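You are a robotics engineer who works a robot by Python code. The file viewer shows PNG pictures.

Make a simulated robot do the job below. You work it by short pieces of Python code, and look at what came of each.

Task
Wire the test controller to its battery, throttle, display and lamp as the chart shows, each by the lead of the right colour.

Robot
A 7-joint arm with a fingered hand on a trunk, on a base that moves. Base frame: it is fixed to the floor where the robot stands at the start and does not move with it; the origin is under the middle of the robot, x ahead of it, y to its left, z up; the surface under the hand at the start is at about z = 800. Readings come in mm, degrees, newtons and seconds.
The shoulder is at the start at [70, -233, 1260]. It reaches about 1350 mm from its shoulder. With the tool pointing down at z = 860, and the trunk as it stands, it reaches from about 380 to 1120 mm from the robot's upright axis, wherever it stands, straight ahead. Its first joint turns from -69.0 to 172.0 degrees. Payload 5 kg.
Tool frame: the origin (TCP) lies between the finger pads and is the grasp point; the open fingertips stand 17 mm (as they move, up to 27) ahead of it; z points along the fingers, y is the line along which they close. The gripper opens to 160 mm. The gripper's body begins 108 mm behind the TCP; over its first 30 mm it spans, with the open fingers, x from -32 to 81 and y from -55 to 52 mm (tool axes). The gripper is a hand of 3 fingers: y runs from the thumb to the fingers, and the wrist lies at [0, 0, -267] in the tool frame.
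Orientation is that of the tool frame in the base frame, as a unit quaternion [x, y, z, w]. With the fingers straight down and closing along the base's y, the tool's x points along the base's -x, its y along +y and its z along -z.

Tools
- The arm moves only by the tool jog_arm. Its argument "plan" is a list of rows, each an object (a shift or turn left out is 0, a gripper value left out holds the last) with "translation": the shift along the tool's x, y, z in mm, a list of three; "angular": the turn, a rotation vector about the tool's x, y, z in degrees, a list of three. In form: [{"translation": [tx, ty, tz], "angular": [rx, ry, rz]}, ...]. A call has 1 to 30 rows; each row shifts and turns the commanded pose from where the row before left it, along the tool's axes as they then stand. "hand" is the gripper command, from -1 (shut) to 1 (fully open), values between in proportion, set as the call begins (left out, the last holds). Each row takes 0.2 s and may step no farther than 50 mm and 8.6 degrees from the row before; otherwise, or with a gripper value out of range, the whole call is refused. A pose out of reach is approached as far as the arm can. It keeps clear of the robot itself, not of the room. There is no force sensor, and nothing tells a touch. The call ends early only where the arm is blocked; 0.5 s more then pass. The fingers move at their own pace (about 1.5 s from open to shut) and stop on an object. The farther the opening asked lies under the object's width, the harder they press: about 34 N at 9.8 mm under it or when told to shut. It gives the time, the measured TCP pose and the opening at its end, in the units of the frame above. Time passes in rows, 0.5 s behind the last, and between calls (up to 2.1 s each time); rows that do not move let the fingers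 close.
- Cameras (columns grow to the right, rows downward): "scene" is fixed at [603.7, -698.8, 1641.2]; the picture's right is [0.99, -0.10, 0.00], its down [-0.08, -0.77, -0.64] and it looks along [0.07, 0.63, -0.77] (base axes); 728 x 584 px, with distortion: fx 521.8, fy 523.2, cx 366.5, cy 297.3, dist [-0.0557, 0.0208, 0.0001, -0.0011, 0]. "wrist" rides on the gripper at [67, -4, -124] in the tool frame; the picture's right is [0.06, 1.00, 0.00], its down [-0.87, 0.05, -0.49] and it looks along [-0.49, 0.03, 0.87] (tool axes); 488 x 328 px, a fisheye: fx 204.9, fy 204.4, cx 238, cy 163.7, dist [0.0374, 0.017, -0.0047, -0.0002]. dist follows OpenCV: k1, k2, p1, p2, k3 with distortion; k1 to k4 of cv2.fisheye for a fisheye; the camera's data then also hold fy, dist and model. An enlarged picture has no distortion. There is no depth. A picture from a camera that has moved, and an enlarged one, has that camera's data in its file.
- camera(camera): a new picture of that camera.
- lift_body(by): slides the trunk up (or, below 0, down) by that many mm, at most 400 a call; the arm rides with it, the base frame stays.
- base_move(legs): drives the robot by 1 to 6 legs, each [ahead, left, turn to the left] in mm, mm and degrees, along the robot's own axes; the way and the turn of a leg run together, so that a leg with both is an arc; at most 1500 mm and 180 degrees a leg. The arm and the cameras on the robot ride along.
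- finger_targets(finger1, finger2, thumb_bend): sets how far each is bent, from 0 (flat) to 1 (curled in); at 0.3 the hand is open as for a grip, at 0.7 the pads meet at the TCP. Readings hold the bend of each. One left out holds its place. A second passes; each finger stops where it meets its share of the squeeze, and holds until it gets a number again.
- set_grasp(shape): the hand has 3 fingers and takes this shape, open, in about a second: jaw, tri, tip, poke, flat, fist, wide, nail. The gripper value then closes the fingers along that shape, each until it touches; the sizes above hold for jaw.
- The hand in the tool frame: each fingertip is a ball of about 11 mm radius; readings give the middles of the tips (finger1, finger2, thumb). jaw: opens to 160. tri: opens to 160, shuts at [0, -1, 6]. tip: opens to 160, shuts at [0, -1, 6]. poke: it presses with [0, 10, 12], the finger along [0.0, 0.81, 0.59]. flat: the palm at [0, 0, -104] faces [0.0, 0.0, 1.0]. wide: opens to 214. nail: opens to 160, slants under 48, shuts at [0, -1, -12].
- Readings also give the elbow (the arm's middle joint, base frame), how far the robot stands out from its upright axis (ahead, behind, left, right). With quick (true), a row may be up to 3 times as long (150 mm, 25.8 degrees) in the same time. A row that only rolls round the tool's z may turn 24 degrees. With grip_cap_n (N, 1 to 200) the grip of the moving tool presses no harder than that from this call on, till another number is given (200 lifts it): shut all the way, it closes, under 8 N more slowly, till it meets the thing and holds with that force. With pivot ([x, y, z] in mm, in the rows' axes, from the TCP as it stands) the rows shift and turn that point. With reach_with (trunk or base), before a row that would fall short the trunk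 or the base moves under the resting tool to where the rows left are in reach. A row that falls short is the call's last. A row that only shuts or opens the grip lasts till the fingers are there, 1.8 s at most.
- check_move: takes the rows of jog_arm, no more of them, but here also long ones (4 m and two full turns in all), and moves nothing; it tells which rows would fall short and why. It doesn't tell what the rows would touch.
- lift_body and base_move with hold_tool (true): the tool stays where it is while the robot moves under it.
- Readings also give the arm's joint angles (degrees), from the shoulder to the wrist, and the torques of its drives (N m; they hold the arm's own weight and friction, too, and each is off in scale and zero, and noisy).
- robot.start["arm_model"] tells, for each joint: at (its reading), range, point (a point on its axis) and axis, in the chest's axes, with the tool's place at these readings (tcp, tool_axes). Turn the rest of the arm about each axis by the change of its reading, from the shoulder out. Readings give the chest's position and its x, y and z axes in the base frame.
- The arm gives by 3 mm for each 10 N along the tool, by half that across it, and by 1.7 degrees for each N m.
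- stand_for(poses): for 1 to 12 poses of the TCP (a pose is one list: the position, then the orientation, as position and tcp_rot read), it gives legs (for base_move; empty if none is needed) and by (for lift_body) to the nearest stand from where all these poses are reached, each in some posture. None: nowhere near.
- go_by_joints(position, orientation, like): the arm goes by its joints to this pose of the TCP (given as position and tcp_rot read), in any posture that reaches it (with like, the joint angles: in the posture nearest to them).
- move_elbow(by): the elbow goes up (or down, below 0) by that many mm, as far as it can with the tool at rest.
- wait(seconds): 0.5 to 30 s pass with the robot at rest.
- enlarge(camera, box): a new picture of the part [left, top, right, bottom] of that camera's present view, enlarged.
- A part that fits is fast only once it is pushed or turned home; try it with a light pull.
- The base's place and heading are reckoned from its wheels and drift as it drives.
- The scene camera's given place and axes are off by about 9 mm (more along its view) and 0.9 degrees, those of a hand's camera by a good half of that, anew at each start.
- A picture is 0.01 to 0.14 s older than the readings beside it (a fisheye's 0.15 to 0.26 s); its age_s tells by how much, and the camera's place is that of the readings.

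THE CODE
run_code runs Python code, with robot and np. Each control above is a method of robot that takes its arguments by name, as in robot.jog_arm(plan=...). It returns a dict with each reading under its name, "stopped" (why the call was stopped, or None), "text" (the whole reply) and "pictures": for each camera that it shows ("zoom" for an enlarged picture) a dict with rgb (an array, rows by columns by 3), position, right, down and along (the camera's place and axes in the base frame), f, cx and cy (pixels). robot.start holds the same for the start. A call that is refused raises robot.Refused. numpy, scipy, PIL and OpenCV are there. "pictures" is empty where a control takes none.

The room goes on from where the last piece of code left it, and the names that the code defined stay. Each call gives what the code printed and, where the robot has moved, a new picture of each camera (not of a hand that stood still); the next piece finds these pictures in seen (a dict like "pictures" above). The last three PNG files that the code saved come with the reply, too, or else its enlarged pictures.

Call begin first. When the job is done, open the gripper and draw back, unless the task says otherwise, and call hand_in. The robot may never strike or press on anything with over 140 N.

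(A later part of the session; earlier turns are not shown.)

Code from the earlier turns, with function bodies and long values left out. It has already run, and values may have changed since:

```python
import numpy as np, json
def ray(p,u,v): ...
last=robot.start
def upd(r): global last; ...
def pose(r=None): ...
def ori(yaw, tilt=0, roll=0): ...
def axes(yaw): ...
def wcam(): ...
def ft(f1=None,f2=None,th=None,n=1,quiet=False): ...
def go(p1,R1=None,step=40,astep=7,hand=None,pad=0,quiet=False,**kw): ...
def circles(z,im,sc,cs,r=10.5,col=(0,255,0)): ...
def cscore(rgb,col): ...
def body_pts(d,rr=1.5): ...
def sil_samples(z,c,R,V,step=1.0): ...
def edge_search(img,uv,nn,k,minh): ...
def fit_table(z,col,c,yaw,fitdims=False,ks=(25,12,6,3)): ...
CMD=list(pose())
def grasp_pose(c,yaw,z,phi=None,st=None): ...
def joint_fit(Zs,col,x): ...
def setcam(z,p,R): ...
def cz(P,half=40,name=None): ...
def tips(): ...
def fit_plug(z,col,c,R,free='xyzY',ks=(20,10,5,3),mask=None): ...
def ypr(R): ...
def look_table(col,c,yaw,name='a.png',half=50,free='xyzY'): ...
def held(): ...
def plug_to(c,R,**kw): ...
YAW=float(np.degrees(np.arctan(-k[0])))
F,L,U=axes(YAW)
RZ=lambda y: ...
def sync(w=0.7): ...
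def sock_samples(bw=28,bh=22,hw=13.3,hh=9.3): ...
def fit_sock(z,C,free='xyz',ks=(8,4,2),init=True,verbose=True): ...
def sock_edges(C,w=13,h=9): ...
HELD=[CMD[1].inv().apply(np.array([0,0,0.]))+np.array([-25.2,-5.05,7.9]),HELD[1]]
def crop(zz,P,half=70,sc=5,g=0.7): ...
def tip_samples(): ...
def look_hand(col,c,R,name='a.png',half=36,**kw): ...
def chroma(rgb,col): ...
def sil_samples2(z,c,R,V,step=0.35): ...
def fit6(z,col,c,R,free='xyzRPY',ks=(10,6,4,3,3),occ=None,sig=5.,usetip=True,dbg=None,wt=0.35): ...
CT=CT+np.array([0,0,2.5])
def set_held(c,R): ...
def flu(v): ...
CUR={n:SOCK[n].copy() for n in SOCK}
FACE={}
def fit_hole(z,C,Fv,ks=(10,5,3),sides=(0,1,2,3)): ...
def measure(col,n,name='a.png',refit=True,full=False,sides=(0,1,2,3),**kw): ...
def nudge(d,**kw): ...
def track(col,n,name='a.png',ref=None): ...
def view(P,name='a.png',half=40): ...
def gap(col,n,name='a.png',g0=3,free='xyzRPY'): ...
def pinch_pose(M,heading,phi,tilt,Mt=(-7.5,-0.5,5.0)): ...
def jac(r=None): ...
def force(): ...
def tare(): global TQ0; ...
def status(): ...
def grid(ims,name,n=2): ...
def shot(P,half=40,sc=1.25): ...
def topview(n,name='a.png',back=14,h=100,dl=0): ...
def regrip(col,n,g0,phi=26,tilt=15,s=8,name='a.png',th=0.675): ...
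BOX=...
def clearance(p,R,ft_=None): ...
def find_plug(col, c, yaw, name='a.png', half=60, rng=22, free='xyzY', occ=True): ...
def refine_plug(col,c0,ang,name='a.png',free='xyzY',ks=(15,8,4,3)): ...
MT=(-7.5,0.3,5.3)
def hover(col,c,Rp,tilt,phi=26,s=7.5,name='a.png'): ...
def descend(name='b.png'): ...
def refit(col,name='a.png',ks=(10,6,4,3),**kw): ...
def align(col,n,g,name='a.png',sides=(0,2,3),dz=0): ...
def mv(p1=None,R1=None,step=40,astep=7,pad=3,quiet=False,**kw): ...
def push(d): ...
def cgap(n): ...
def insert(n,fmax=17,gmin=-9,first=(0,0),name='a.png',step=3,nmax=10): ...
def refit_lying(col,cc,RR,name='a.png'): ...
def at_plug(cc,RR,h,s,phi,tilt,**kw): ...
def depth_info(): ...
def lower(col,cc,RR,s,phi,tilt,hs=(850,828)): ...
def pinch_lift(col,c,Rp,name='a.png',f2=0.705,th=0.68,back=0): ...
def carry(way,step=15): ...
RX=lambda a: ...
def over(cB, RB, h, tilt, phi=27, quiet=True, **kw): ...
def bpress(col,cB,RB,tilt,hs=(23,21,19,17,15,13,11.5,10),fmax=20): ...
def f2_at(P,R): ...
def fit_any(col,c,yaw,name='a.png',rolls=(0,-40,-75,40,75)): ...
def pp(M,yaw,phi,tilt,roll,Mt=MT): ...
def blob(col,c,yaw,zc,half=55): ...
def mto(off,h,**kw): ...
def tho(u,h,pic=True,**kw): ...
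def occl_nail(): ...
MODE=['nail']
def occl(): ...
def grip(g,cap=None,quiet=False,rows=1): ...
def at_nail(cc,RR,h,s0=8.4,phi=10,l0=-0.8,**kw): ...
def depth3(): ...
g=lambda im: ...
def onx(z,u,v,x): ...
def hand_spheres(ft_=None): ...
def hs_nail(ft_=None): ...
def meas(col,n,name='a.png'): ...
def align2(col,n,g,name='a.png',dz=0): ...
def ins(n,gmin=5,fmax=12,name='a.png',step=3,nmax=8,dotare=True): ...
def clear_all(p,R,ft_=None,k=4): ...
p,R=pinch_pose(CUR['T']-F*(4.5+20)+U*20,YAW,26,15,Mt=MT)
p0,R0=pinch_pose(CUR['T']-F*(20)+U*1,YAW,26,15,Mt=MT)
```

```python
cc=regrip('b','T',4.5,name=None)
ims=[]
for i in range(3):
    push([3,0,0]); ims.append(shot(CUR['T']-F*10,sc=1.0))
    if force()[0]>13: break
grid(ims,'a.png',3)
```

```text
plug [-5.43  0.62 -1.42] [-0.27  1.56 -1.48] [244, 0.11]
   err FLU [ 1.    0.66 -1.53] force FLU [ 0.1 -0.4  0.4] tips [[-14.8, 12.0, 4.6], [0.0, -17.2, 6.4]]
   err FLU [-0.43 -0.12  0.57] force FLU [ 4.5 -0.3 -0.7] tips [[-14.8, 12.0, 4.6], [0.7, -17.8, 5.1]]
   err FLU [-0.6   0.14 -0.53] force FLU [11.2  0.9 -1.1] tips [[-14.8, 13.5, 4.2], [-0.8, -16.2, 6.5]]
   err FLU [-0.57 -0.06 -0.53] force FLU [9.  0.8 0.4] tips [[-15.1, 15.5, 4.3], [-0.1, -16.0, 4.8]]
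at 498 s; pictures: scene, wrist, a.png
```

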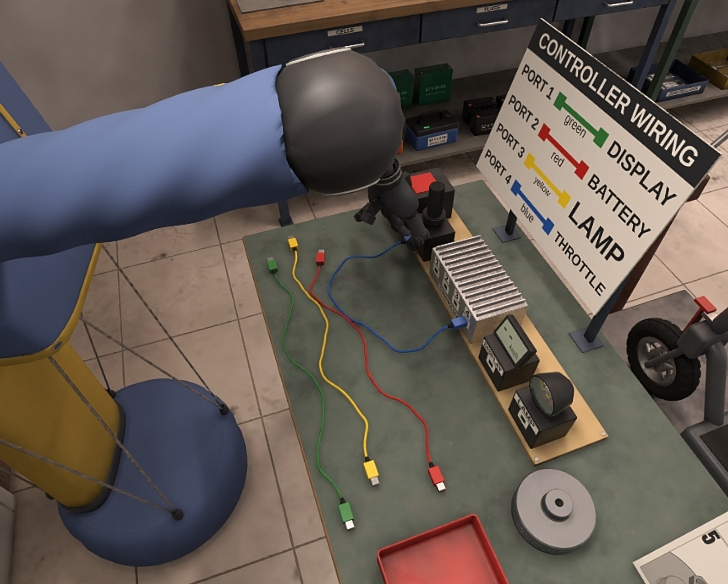

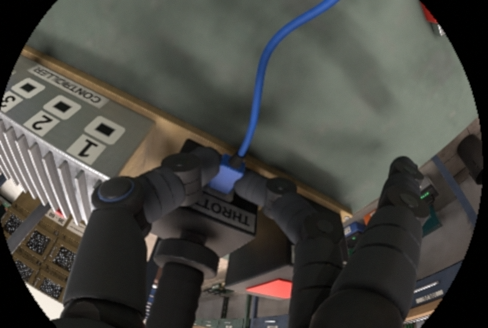

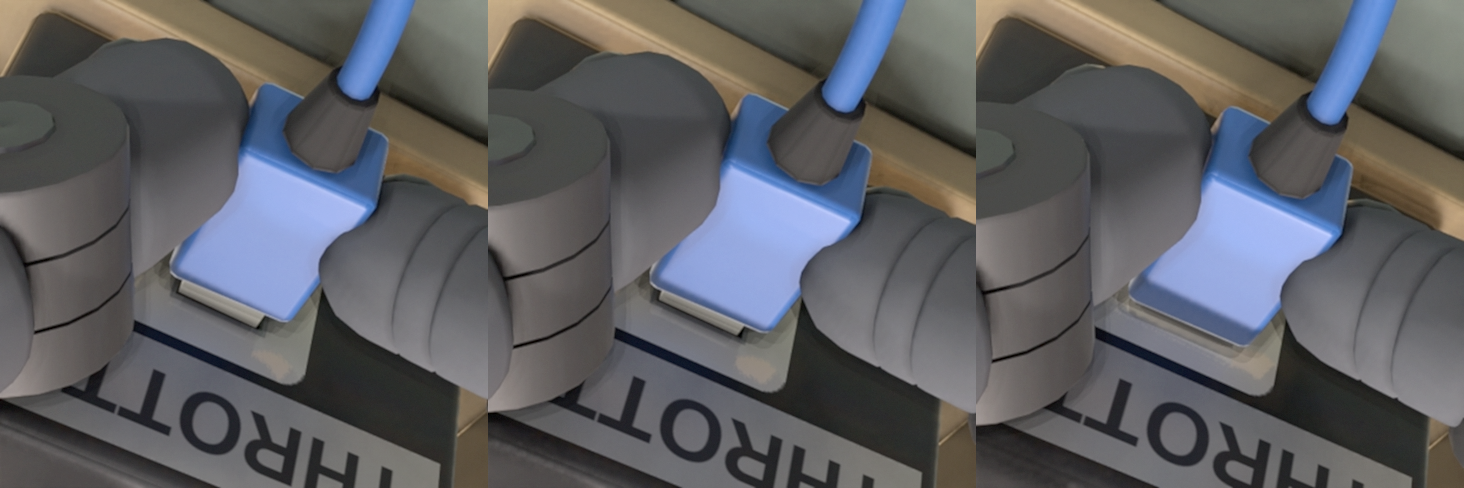

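```python
ims=[]
for i in range(3):
    push([2,0,0]); ims.append(shot(CUR['T']-F*10,sc=1.0))
    if force()[0]>14: break
grid(ims,'b.png',3)
push([-5.5,0,0]); ft(None,0.61,0.61,n=2)
nudge([-5,0,10],step=6,quiet=True); nudge([-20,0,40],step=20,quiet=True)
print(clear_all(CUR['T']-F*14-ori(YAW,0).apply(CT)*[1,1,0]+U*100,ori(YAW,0)))
```

```text
err FLU [ 0.24  5.34 -2.13] force FLU [ 6.1 -8.2  3.4] tips [[-14.0, 10.3, 2.0], [0.0, -23.1, 3.7]]
   err FLU [-1.95  3.23 -0.23] force FLU [ 9.9 -5.2  0.4] tips [[-15.1, 12.0, 2.6], [0.4, -19.9, 6.6]]
   err FLU [-3.46  3.11 -0.53] force FLU [12.2 -4.9 -1.5] tips [[-15.1, 12.0, 2.6], [0.4, -19.9, 6.6]]
   err FLU [ 0.78  3.   -1.13] force FLU [ 1.9 -5.3  0.6] tips [[-14.5, 10.6, 2.6], [0.4, -19.9, 6.6]]
(None, 0.61, 0.61) [0.0, 0.61, 0.6] [[14.7, 125.7, -15.3], [-15.3, 29.3, 6.1], [0.3, -30.5, 5.4]] 144.9
[(3.4, 0, 3), (10.2, 9, 3), (14.1, 1, 3), (21.0, 10, 3)]
at 506 s; pictures: scene, wrist, b.png
```

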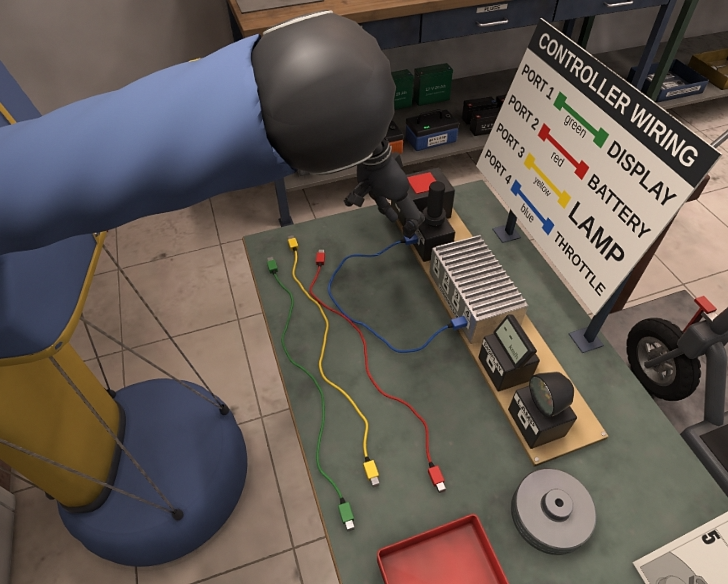

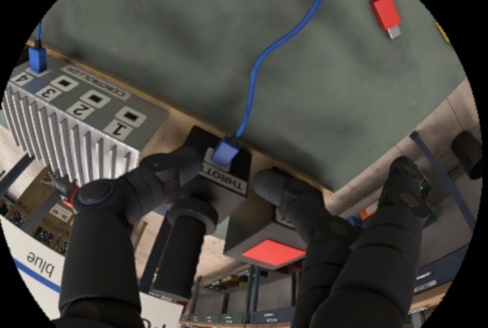

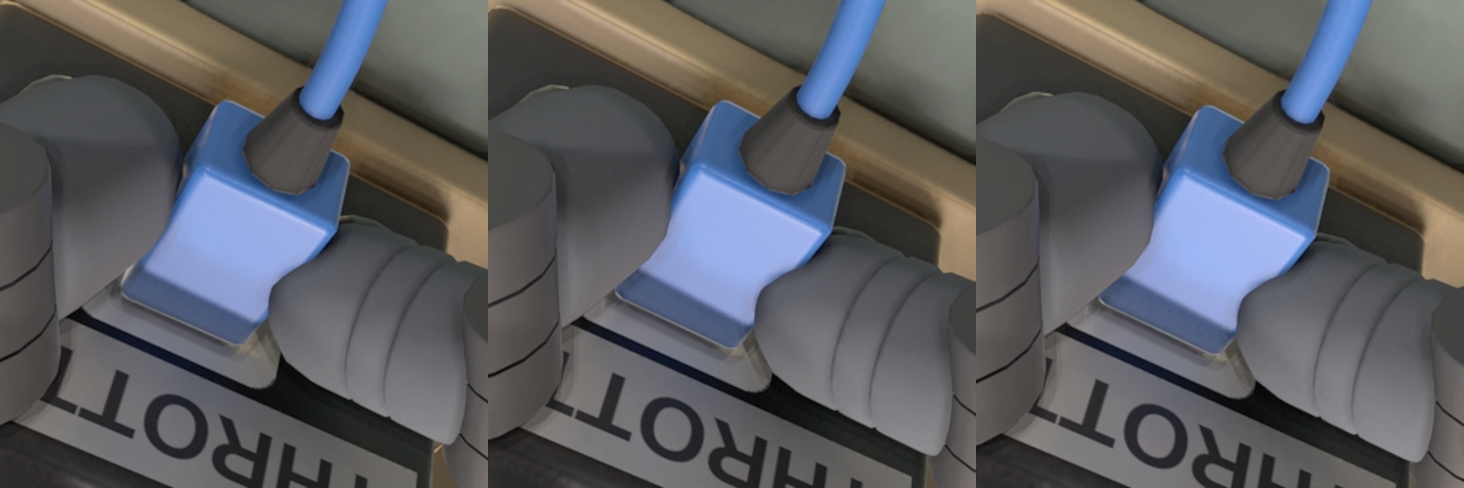

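```python
mv(CUR['T']-F*40+U*135,ori(YAW,0),quiet=True)
z,im=topview('T','a.png',back=12,h=135)
```

```text
at 509 s; pictures: scene, wrist, a.png
```

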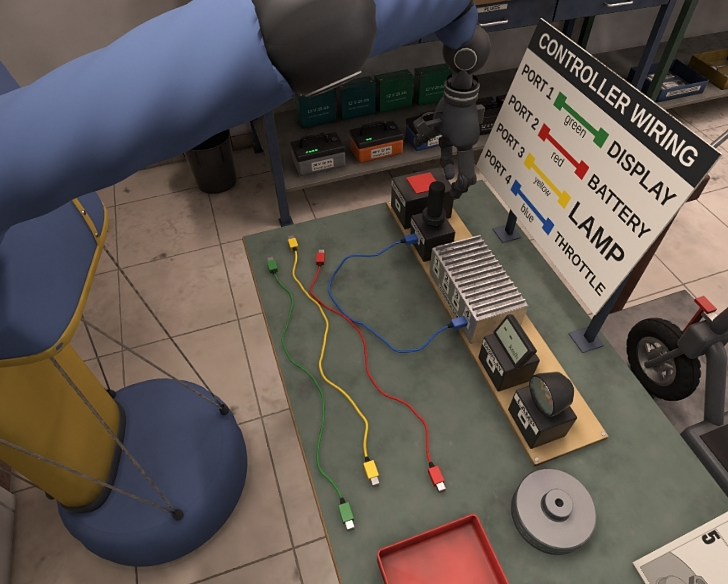

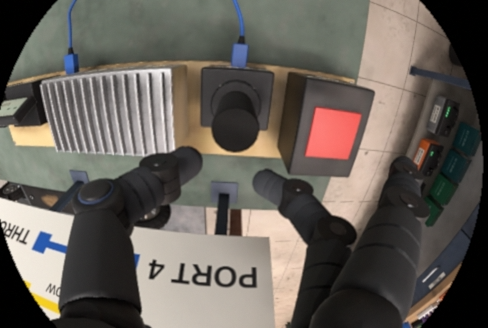

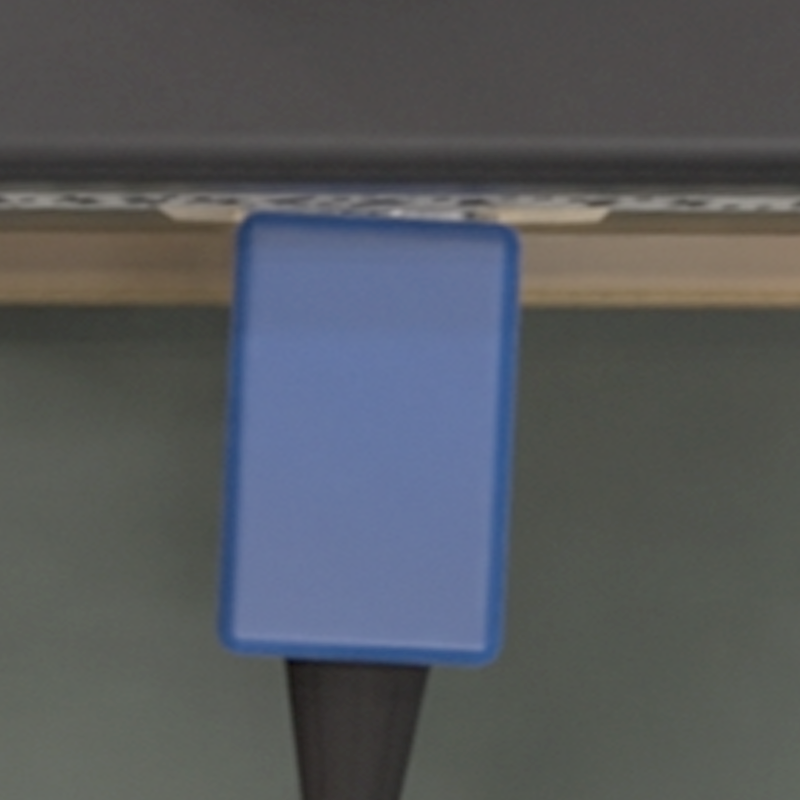

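```python
mv(CUR['T']-F*110+U*135,ori(YAW,0),quiet=True)
upd(robot.set_grasp(shape='nail')); MODE[0]='nail'
grip(-0.55,cap=14)
c0=np.array([585,138,807.])
mv(np.array([c0[0],c0[1]-20,900]),ori(85,0),quiet=True)
cc,RR=find_plug('r',c0-axes(79)[0]*14,79,'a.png')
```

```text
grip -0.55 [[15.0, 28.5, -12.4], [-15.2, 29.8, -11.6], [0.2, -29.0, -12.4]] 36.4
coarse [581.38 141.04 806.7 ] 82.1 30.0 19.1
plug [581.61 141.24 806.7 ] 82.0 [249, 0.57] | free [581.43 139.99 809.64] [81.99  0.    0.  ] [250, 0.27]
at 518 s; pictures: scene, wrist, a.png
```

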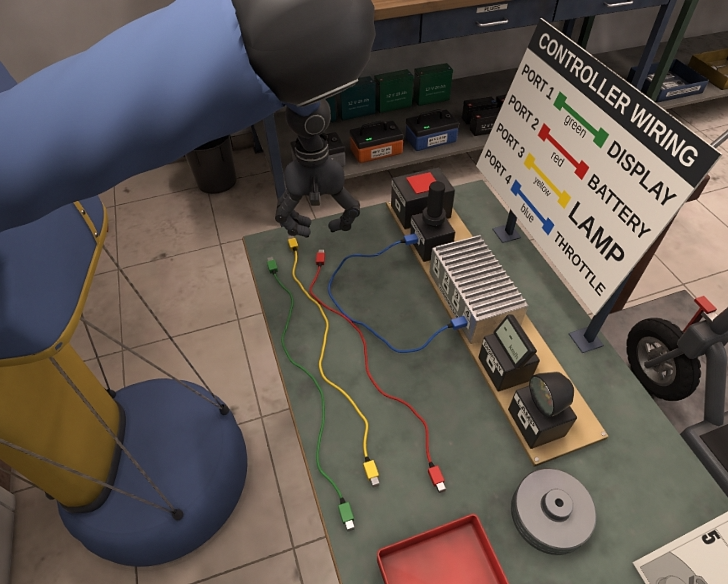

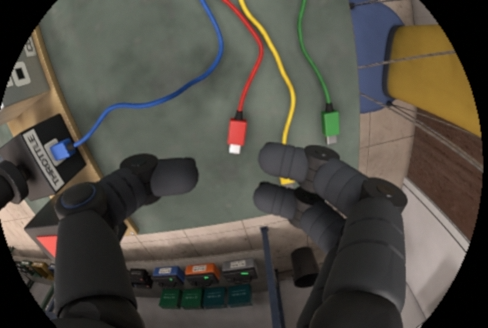

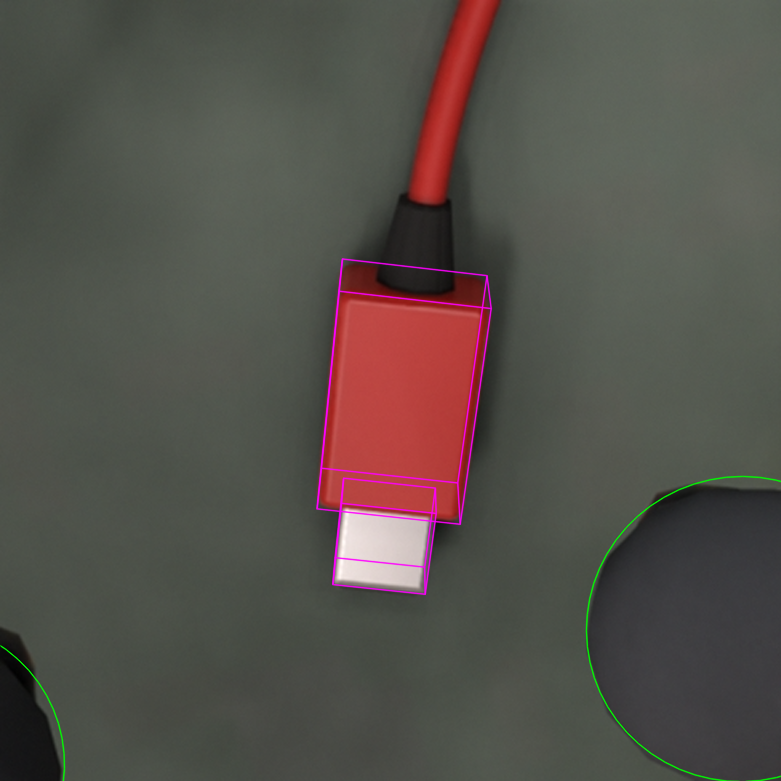

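```python
def down_nail(col,cc,RR,phi=7,s0=8.6,hs=(850,820),name='a.png'):
    kw=dict(phi=phi,s0=s0,l0=0.3)
    for h in hs:
        at_nail(cc,RR,h,step=12,astep=6,**kw); cc,RR=refit_lying(col,cc,RR,None)
    grip(-0.63,quiet=True)
    at_nail(cc,RR,806,step=5,**kw); cc,RR=refit_lying(col,cc,RR,None)
    at_nail(cc,RR,802,step=4,**kw); cc,RR=refit_lying(col,cc,RR,None)
    tare()
    for h in np.arange(800,793,-1.0):
        at_nail(cc,RR,h,**kw); fo=force()
        print(h,last['position'][2],fo.round(1))
        if fo[2]<-3: break
    mv(CMD[0]+[0,0,0.7],quiet=True)
    cc,RR=refit_lying(col,cc,RR,name)
    t=RR.inv().apply(tips()-cc); print('tips s',(t[:,0]+28).round(1),'lat',t[:,1].round(1))
    return cc,RR
def shut_lift(col,cc,RR,name='b.png'):
    grip(-1,cap=5); upd(robot.wait(seconds=1)); print(last['fingertips'],force().round(1))
    cc2,RR2=refit_lying(col,cc,RR,None); set_held(cc2,RR2)
    grip(-1,cap=14,rows=3)
    mv(CMD[0]+[0,0,24],step=6,quiet=True); print(last['fingertips'])
    refit(col,name,ks=(15,8,4,3)); depth3()
cc,RR=down_nail('r',cc,RR)
```

```text
plug [581.28 138.72 808.25] [82.22  1.87 -0.07] [249, 0.17]
plug [581.41 139.14 809.04] [81.92  1.33 -0.19] [249, 0.14]
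plug [581.94 139.49 808.35] [82.08  0.94 -0.36] [252, 0.13]
plug [580.4  139.3  809.79] [82.3   0.87 -0.3 ] [251, 0.1]
800.0 798.4 [ 0.1  0.1 -0.3]
799.0 798.4 [-0.2  0.3  0.2]
798.0 798.1 [-0.3  0.6 -0.8]
797.0 798.0 [ 0.2 -0.5 -4.6]
plug [581.07 138.95 807.84] [81.99  0.93 -0.03] [252, 0.11]
tips s [-8.9 20.3 12.1] lat [ 23.6  27.  -26. ]
at 529 s; pictures: scene, wrist, a.png
```

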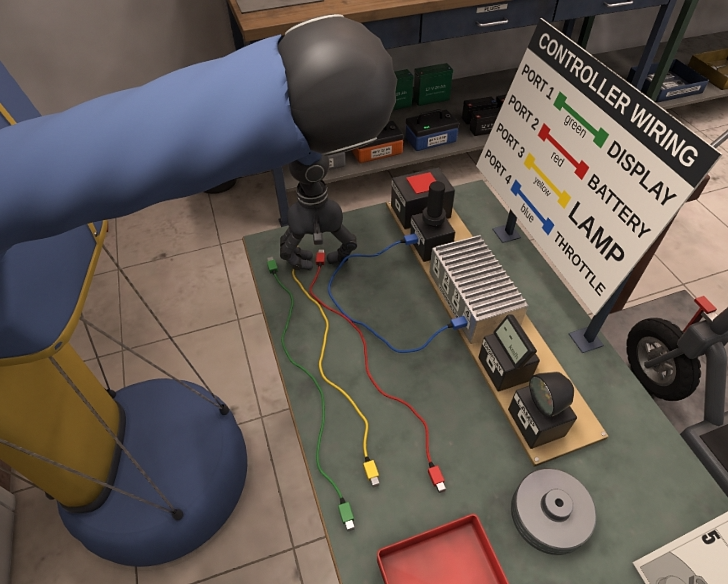

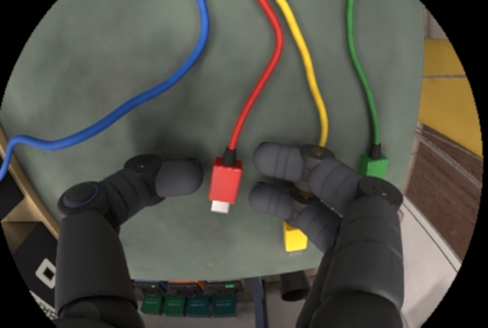

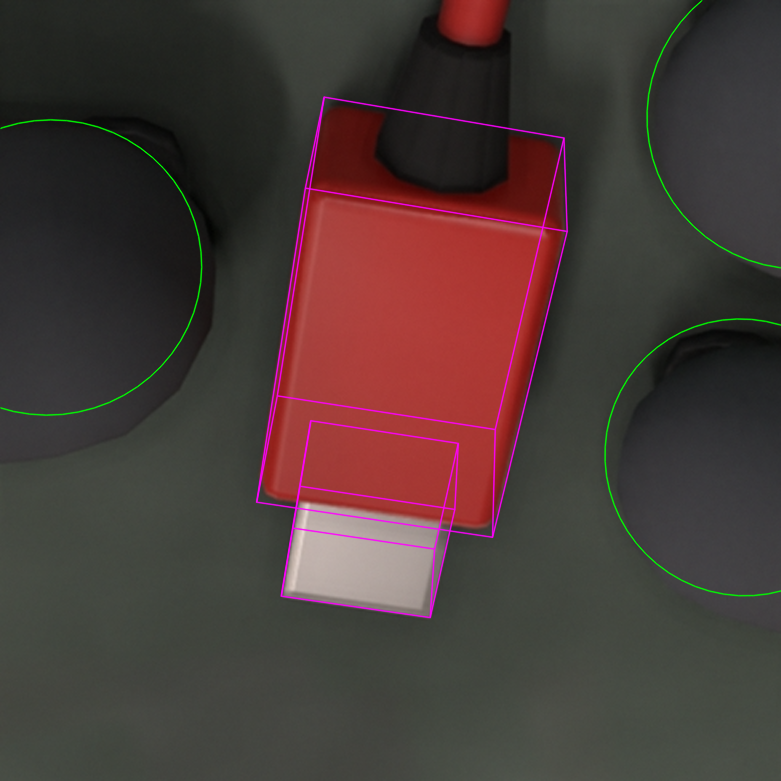

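```python
shut_lift('r',cc,RR,'a.png')
for gp in (10,7,5):
    R=RZ(YAW)*HELD[1].inv(); print(gp,clear_all(CUR['B']-F*gp-R.apply(HELD[0]),R))
```

```text
grip -1 [[15.0, 18.1, -11.5], [-15.7, 17.5, -11.9], [0.5, -20.4, -13.2]] 18.6
[[14.9, 15.2, -11.9], [-15.1, 14.7, -12.3], [-0.6, -20.0, -13.8]] [ 0.6  0.1 -2.8]
plug [581.54 139.45 808.69] [79.55  0.59 -0.7 ] [130, 0.16]
grip -1 [[15.3, 13.5, -12.6], [-15.1, 14.7, -12.3], [-0.8, -18.6, -14.2]] 11.5
[[15.3, 13.5, -12.6], [-15.1, 14.7, -12.3], [0.2, -17.9, -13.8]]
plug [580.88 139.55 832.69] [80.48  0.6  -0.69] [113, 0.17] in tool [-19.47  -3.14 -10.99]
plug [580.95 139.76 832.49] [80.35 -0.31 -1.17] [157, 0.16, 0.02, 0.26, 0.04] in tool [-19.68  -3.21 -10.79]
   f1/f2/th: s [-9.1 20.7 10.7] lat [ 11.   16.9 -17.7] below top [4.3 4.6 3.8] plug ypr [80.35 -0.31 -1.17] hand ypr [89.3  0.   0. ]
10 [(5.1, 5, 4), (5.2, 13, 4), (6.3, 14, 4), (6.4, 3, 4)]
7 [(2.2, 13, 4), (3.3, 5, 4), (3.3, 14, 4), (3.4, 3, 4)]
5 [(0.2, 13, 4), (1.3, 14, 4), (1.4, 3, 4), (1.6, 15, 4)]
at 534 s; pictures: scene, wrist, a.png
```

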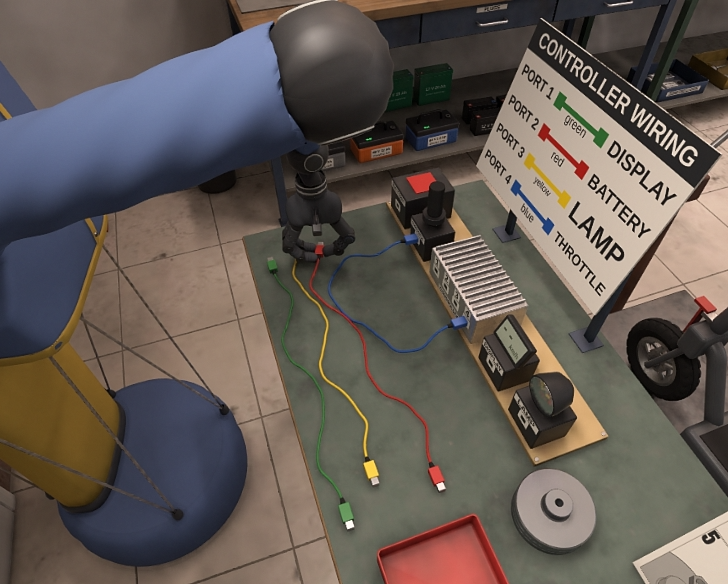

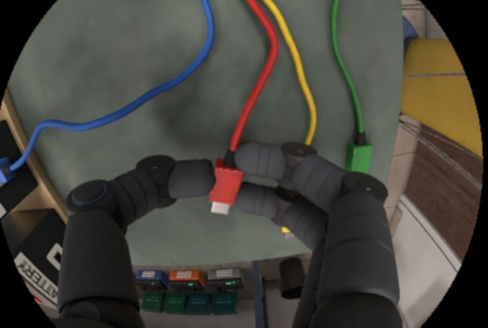

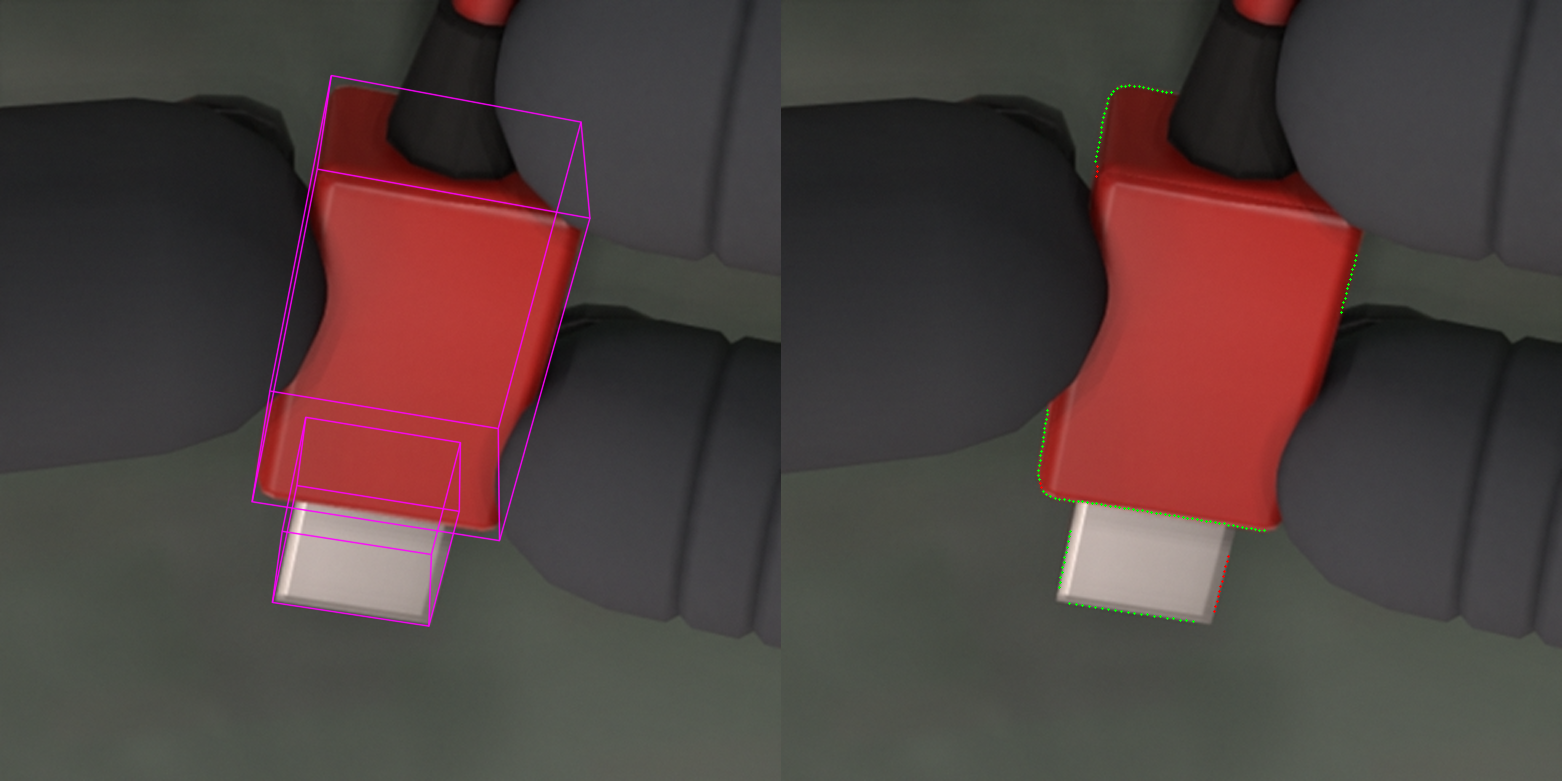

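```python
def approach(col,n):
    C=measure(col,n,None,refit=False,full=True)
    refit(col,'b.png'); depth3()
    align2(col,n,25,None); align2(col,n,20,None); return align2(col,n,17.5,'a.png')
carry([(np.array([600,172,850.]),65),(np.array([650,205,852.]),40),(CUR['B']-F*50,YAW)],step=12)
C=measure('r','B','a.png',refit=False,full=True)
refit('r','b.png'); depth3()
```

```text
at [718.16 223.7  851.78] [101.8, -2.1, -112.8, 90.1, -65.7, 12.0, 70.2] err [ 1.29  1.45 -0.3 ] [[-15.1, 14.7, -12.3], [0.2, -17.9, -13.8]]
sock [765.15 231.69 854.81] [(29, -0.02), (29, -0.03), (41, -0.02), (41, 0.01), (15, 0.96), (15, 1.07), (23, 1.69), (23, 0.19)]
front-socket FLU [-47.58   2.95  -3.03] nose [-34.58   2.95  -3.03] ypr [-0.  0.  0.]
plug [718.21 223.86 851.78] [13.62  0.    0.  ] [112, 0.23] in tool [-19.79  -3.08 -10.79]
plug [718.02 223.83 851.97] [13.75  0.22  0.14] [156, 0.35, 0.07, 0.1, 0.16] in tool [-19.61  -3.03 -10.98]
   f1/f2/th: s [-8.2 21.  10.6] lat [ 11.9  16.9 -17.6] below top [4.6 4.9 4. ] plug ypr [13.75  0.22  0.14] hand ypr [22.15  0.12  1.2 ]
at 541 s; pictures: scene, wrist, a.png, b.png
```

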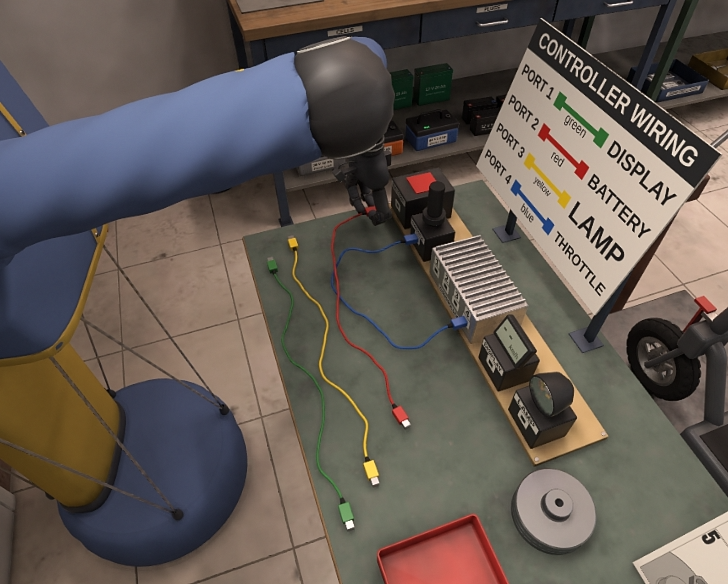

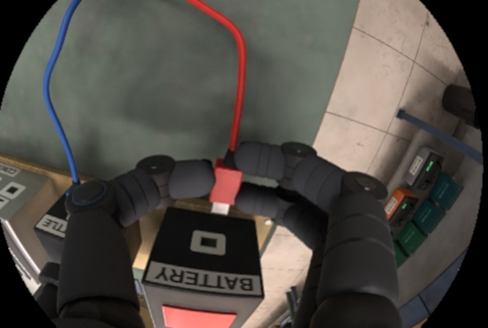

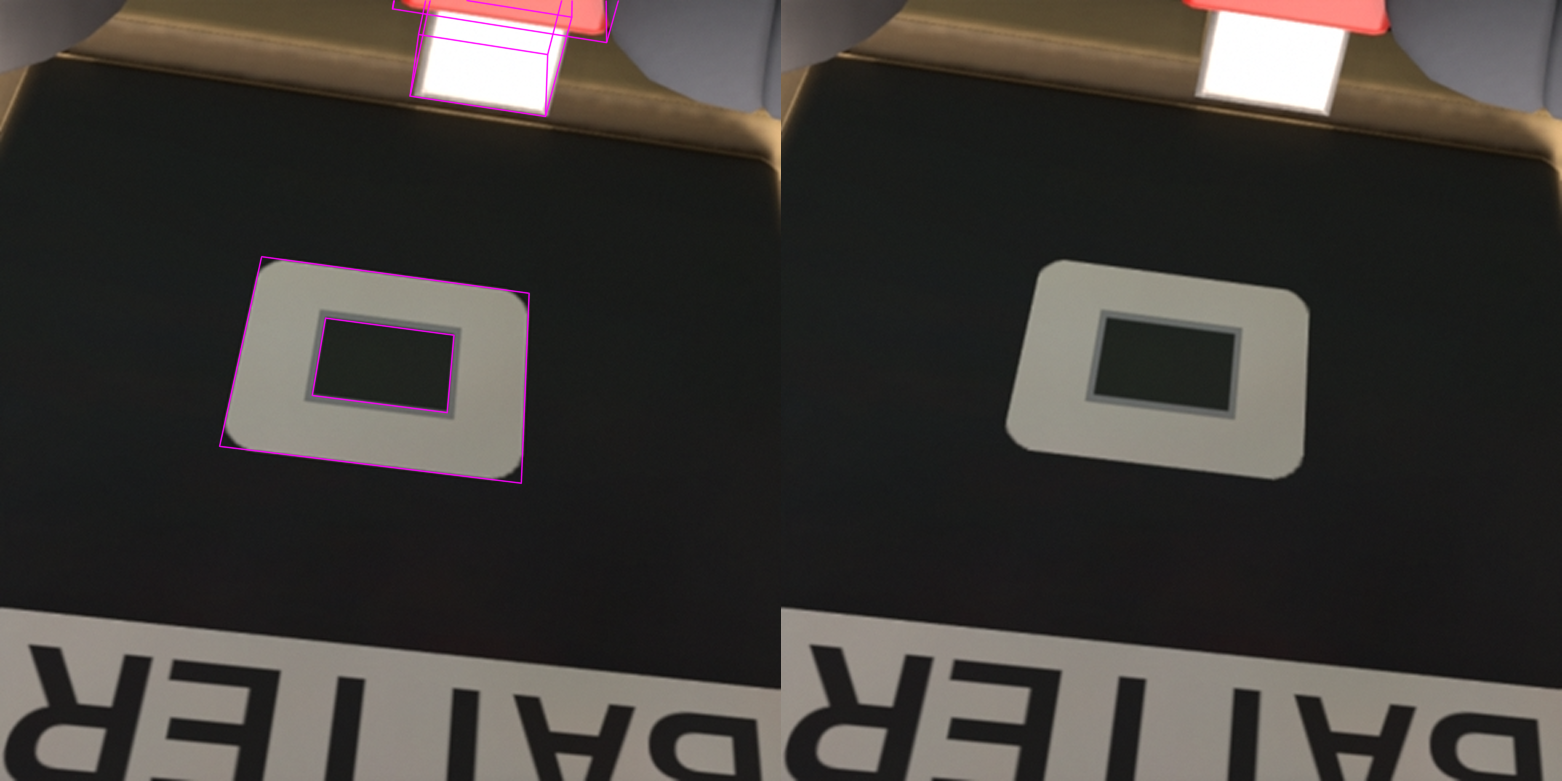

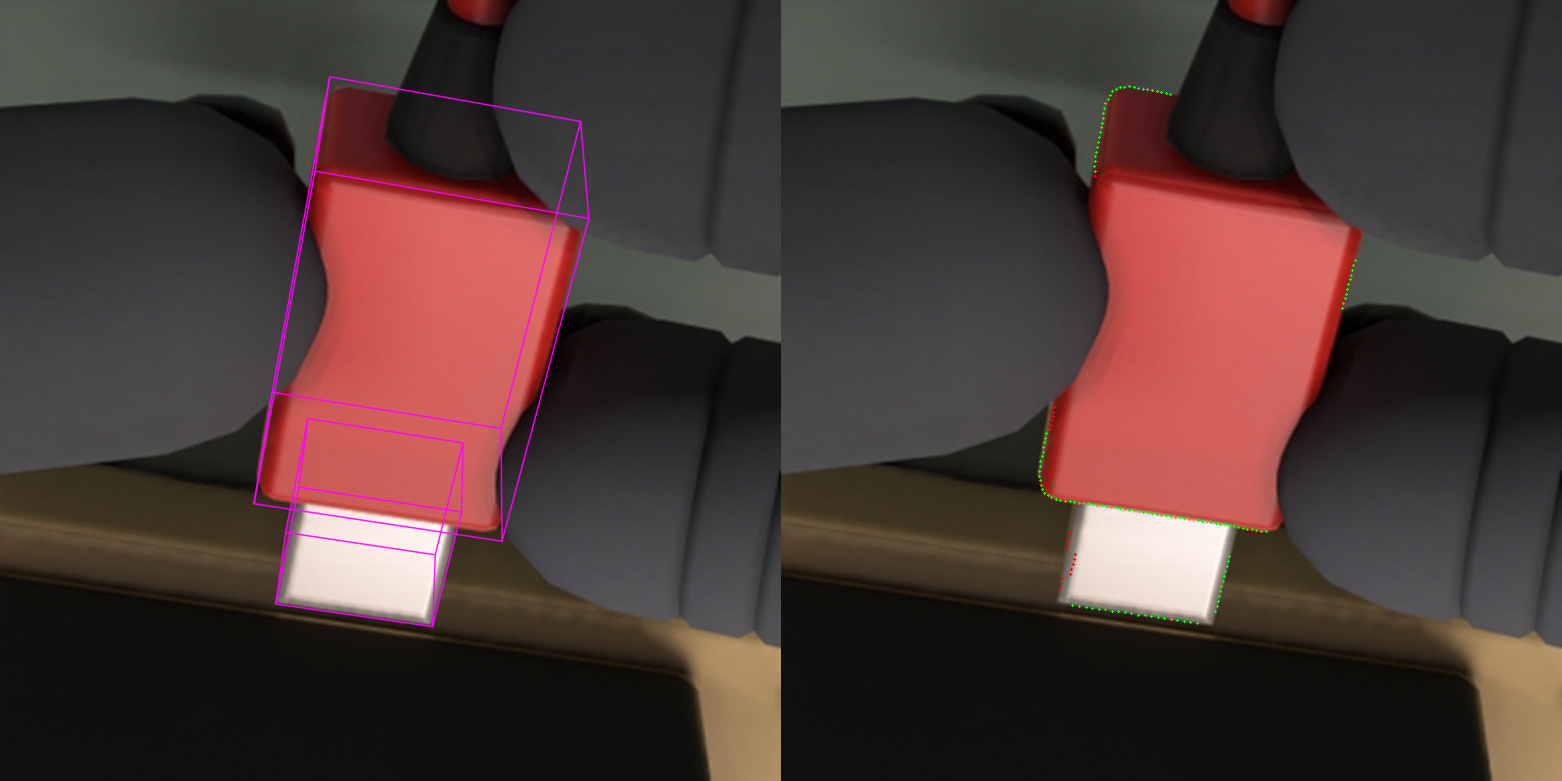

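```python
w=setcam(seen['wrist'],*CMD)
def onF(z,u,v,Fv):
    o,d=ray(z,u,v); return flu(o+d*(Fv-o@F)/(d@F)).round(1)
print([onF(w,u,v,FACE['B']) for u,v in [(142,283),(203,294),(264,296)]], flu(CUR['B']))
align2('r','B',26,None); align2('r','B',21,None); align2('r','B',17.5,'a.png')
```

```text
[array([797.8,   8.2, 901.6]), array([797.8,  50.4, 901.6]), array([797.8,  94. , 899.5])] [797.84  50.87 854.81]
sock [766.03 231.42 855.19] front-socket FLU [-26.79   0.47  -0.38] pose err [ 0.31  0.6  -1.36]
sock [765.62 232.09 854.66] front-socket FLU [-20.75  -0.75   0.53] pose err [ 0.15  0.98 -0.34]
sock [765.71 232.28 854.26] front-socket FLU [-17.63  -0.17   0.41] pose err [ 0.02  0.42 -0.51]
at 545 s; pictures: scene, wrist, a.png
```

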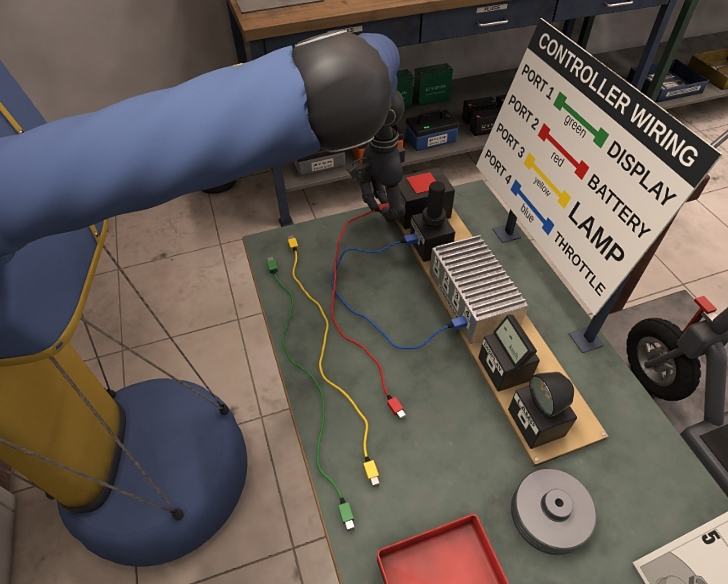

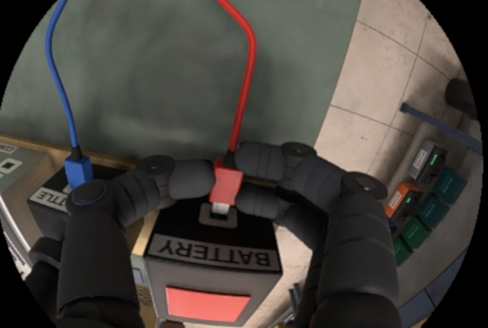

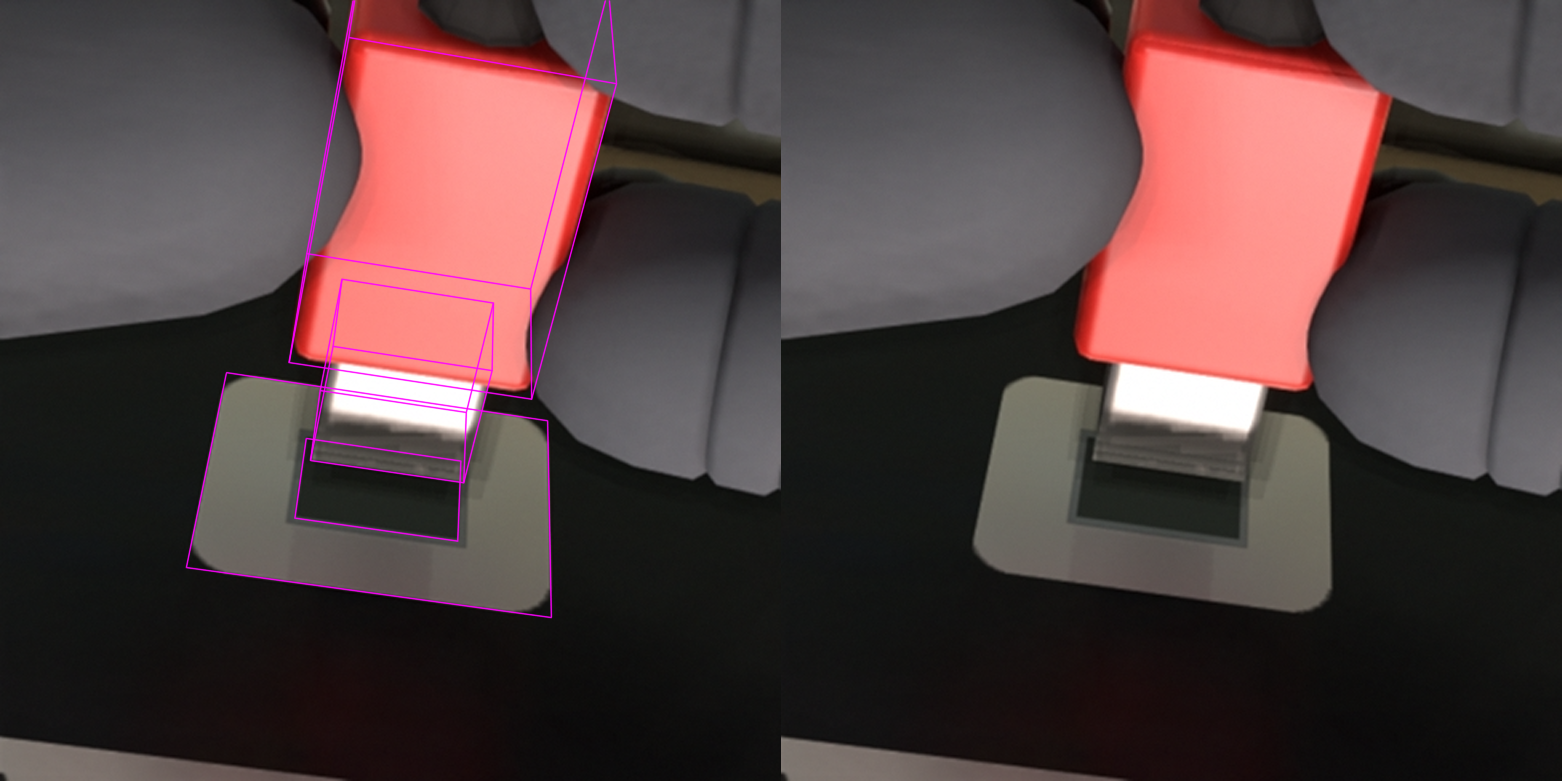

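```python
BOX[4]=((798.5,6,800),(900,96,903))
push([0,0.1,-0.4])
ins('B',gmin=2.6,fmax=8.5)
print(clear_all(*CMD))
```

```text
err FLU [ 0.12  0.3  -0.11] force FLU [1.2 0.3 6.9] tips [[-15.1, 14.7, -12.3], [0.2, -17.9, -13.8]]
   err FLU [-0.21 -0.12  1.09] force FLU [-0.3 -0.1  0.2] tips [[-15.1, 14.7, -12.3], [0.2, -17.9, -13.8]]
cmd gap 14.6
   err FLU [-1.05 -0.11  0.79] force FLU [-0.4  0.1  0.8] tips [[-15.1, 14.7, -12.3], [0.2, -17.9, -13.8]]
cmd gap 11.6
   err FLU [ 0.05  1.18 -1.11] force FLU [1.1 0.2 0.6] tips [[-15.1, 14.7, -12.3], [-0.2, -18.6, -13.3]]
cmd gap 8.6
   err FLU [-1.1   0.75 -1.91] force FLU [ 3.6 -0.2  1.5] tips [[-15.1, 14.7, -12.3], [0.2, -17.6, -14.6]]
cmd gap 5.6
   err FLU [-2.3   0.94  0.99] force FLU [4.3 1.  0.4] tips [[-15.1, 14.7, -12.3], [-0.8, -19.3, -13.9]]
cmd gap 2.6
[(-1.6, 13, 4), (-0.7, 14, 4), (-0.5, 15, 4), (1.8, 16, 4)]
at 549 s; pictures: scene, wrist, a.png
```

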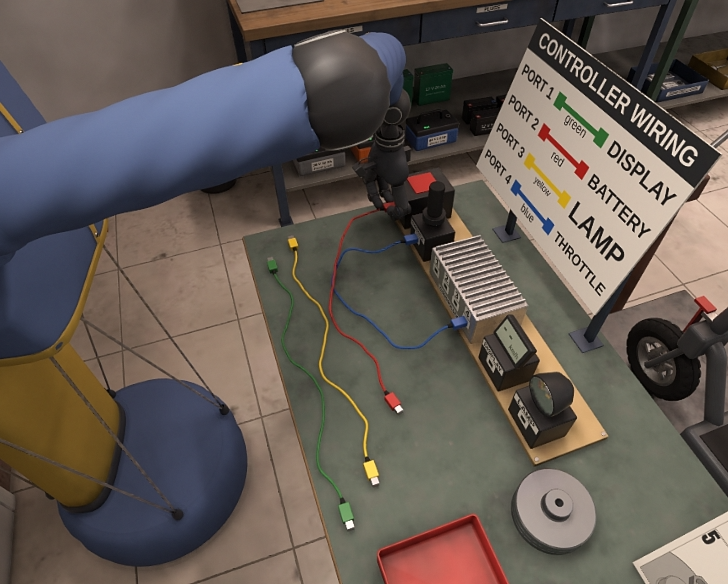

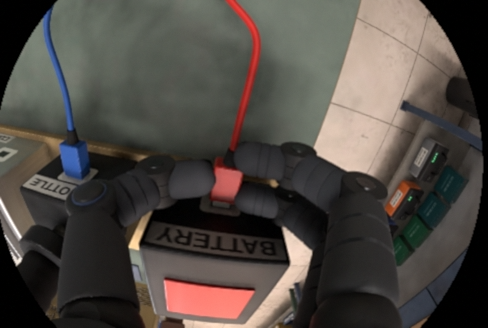

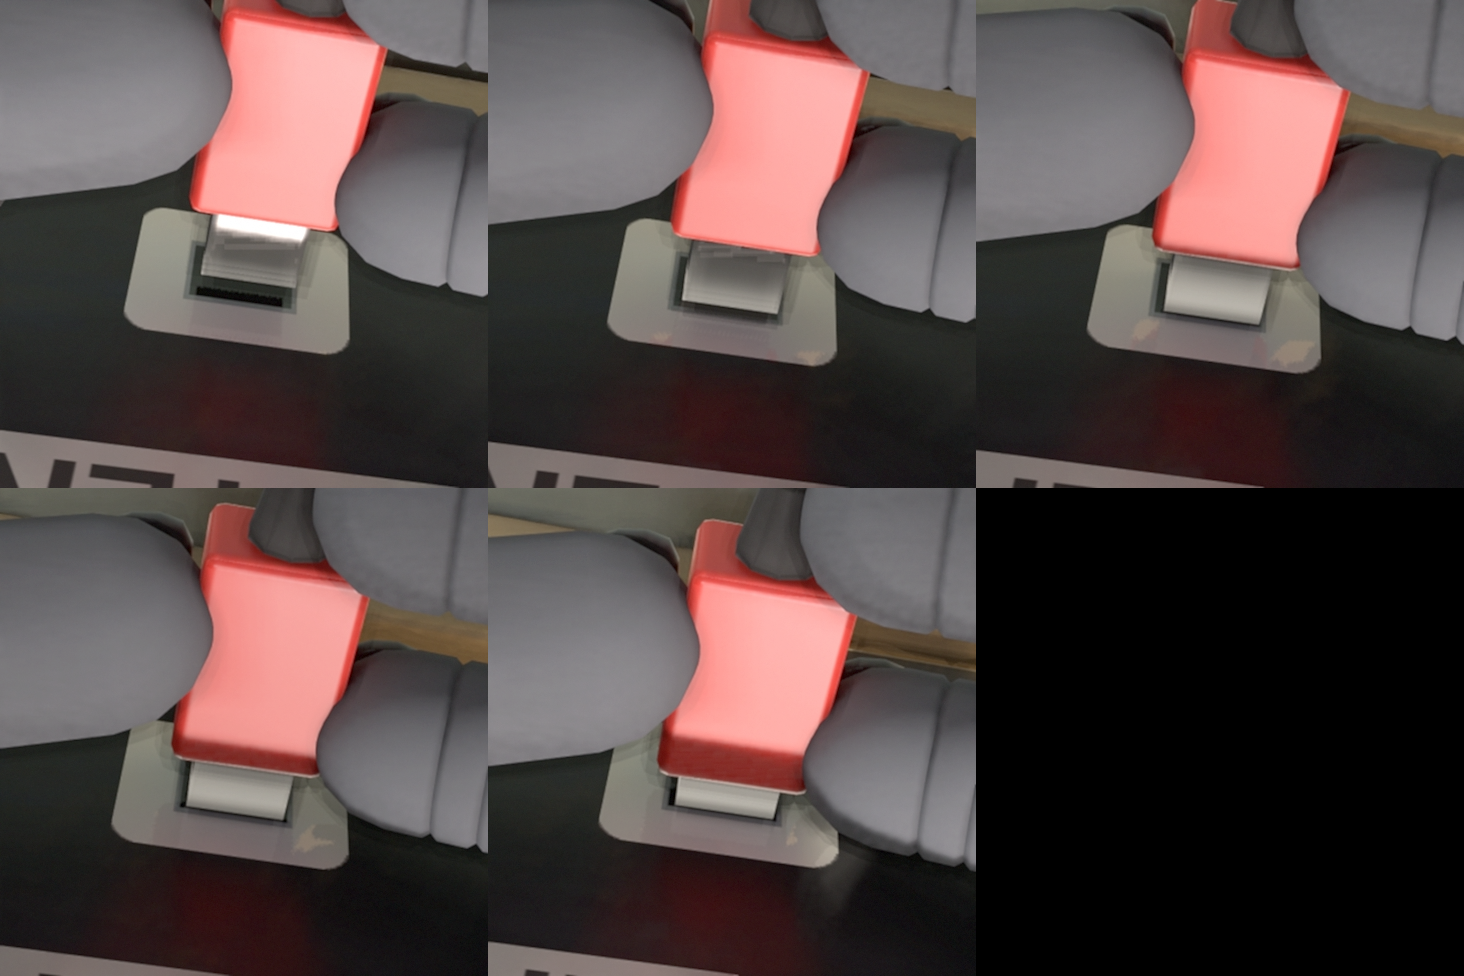

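```python
def release_nail(n):
    push([-2.5,0,0]); grip(-0.70,rows=3); im=shot(CUR[n]-F*12,sc=1.0)
    nudge([-4,0,8],step=5,quiet=True); nudge([-6,0,22],step=10,quiet=True); nudge([-40,0,40],step=25,quiet=True)
    return im
def to_jaw(b=0.635):
    upd(robot.jog_arm(plan=[{}],grip_cap_n=200)); upd(robot.set_grasp(shape='jaw')); MODE[0]='jaw'
    ft(0.0,b,b,n=3)
ins('B',gmin=0.8,fmax=8,step=1.8,dotare=False,name='b.png')
im=release_nail('B'); to_jaw(0.69)
t=np.array(last['fingertips']); d=t[1]-t[2]; print(np.linalg.norm(d),np.degrees(np.arctan2(-d[0],d[1])))
p,R=pinch_pose(CUR['B']-F*(4.5+28+13)+U*25,YAW,30,10,Mt=MT); print(clear_all(p,R))
mv(p-F*5+U*20,R,step=15,astep=5,quiet=True); mv(p,R,step=10,quiet=True)
cc,RR,z=gap('r','B','a.png',g0=4.5)
```

```text
err FLU [-1.87  0.83 -0.71] force FLU [7.5 1.3 0.6] tips [[-15.1, 14.7, -12.3], [-0.8, -19.3, -13.9]]
cmd gap 0.8
   err FLU [ 0.25  0.51 -0.71] force FLU [ 0.9 -0.7  2.9] tips [[-15.1, 14.7, -12.3], [0.6, -18.6, -13.2]]
grip -0.7 [[14.9, 22.9, -12.0], [-14.6, 23.1, -11.7], [0.1, -24.5, -12.9]] 24.2
(0.0, 0.69, 0.69) [0.02, 0.69, 0.69] [[15.0, 123.2, -12.3], [-15.2, 12.8, 7.2], [0.0, -14.5, 4.6]] 124.3
31.354266057428294 29.108035025005794
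[(25.9, 2, 4), (26.1, 1, 4), (30.3, 4, 4), (32.7, 0, 4)]
plug [-4.12 -0.32  0.71] [ 0.53  2.71 -1.01] [118, 0.18]
at 564 s; pictures: scene, wrist, b.png, a.png
```

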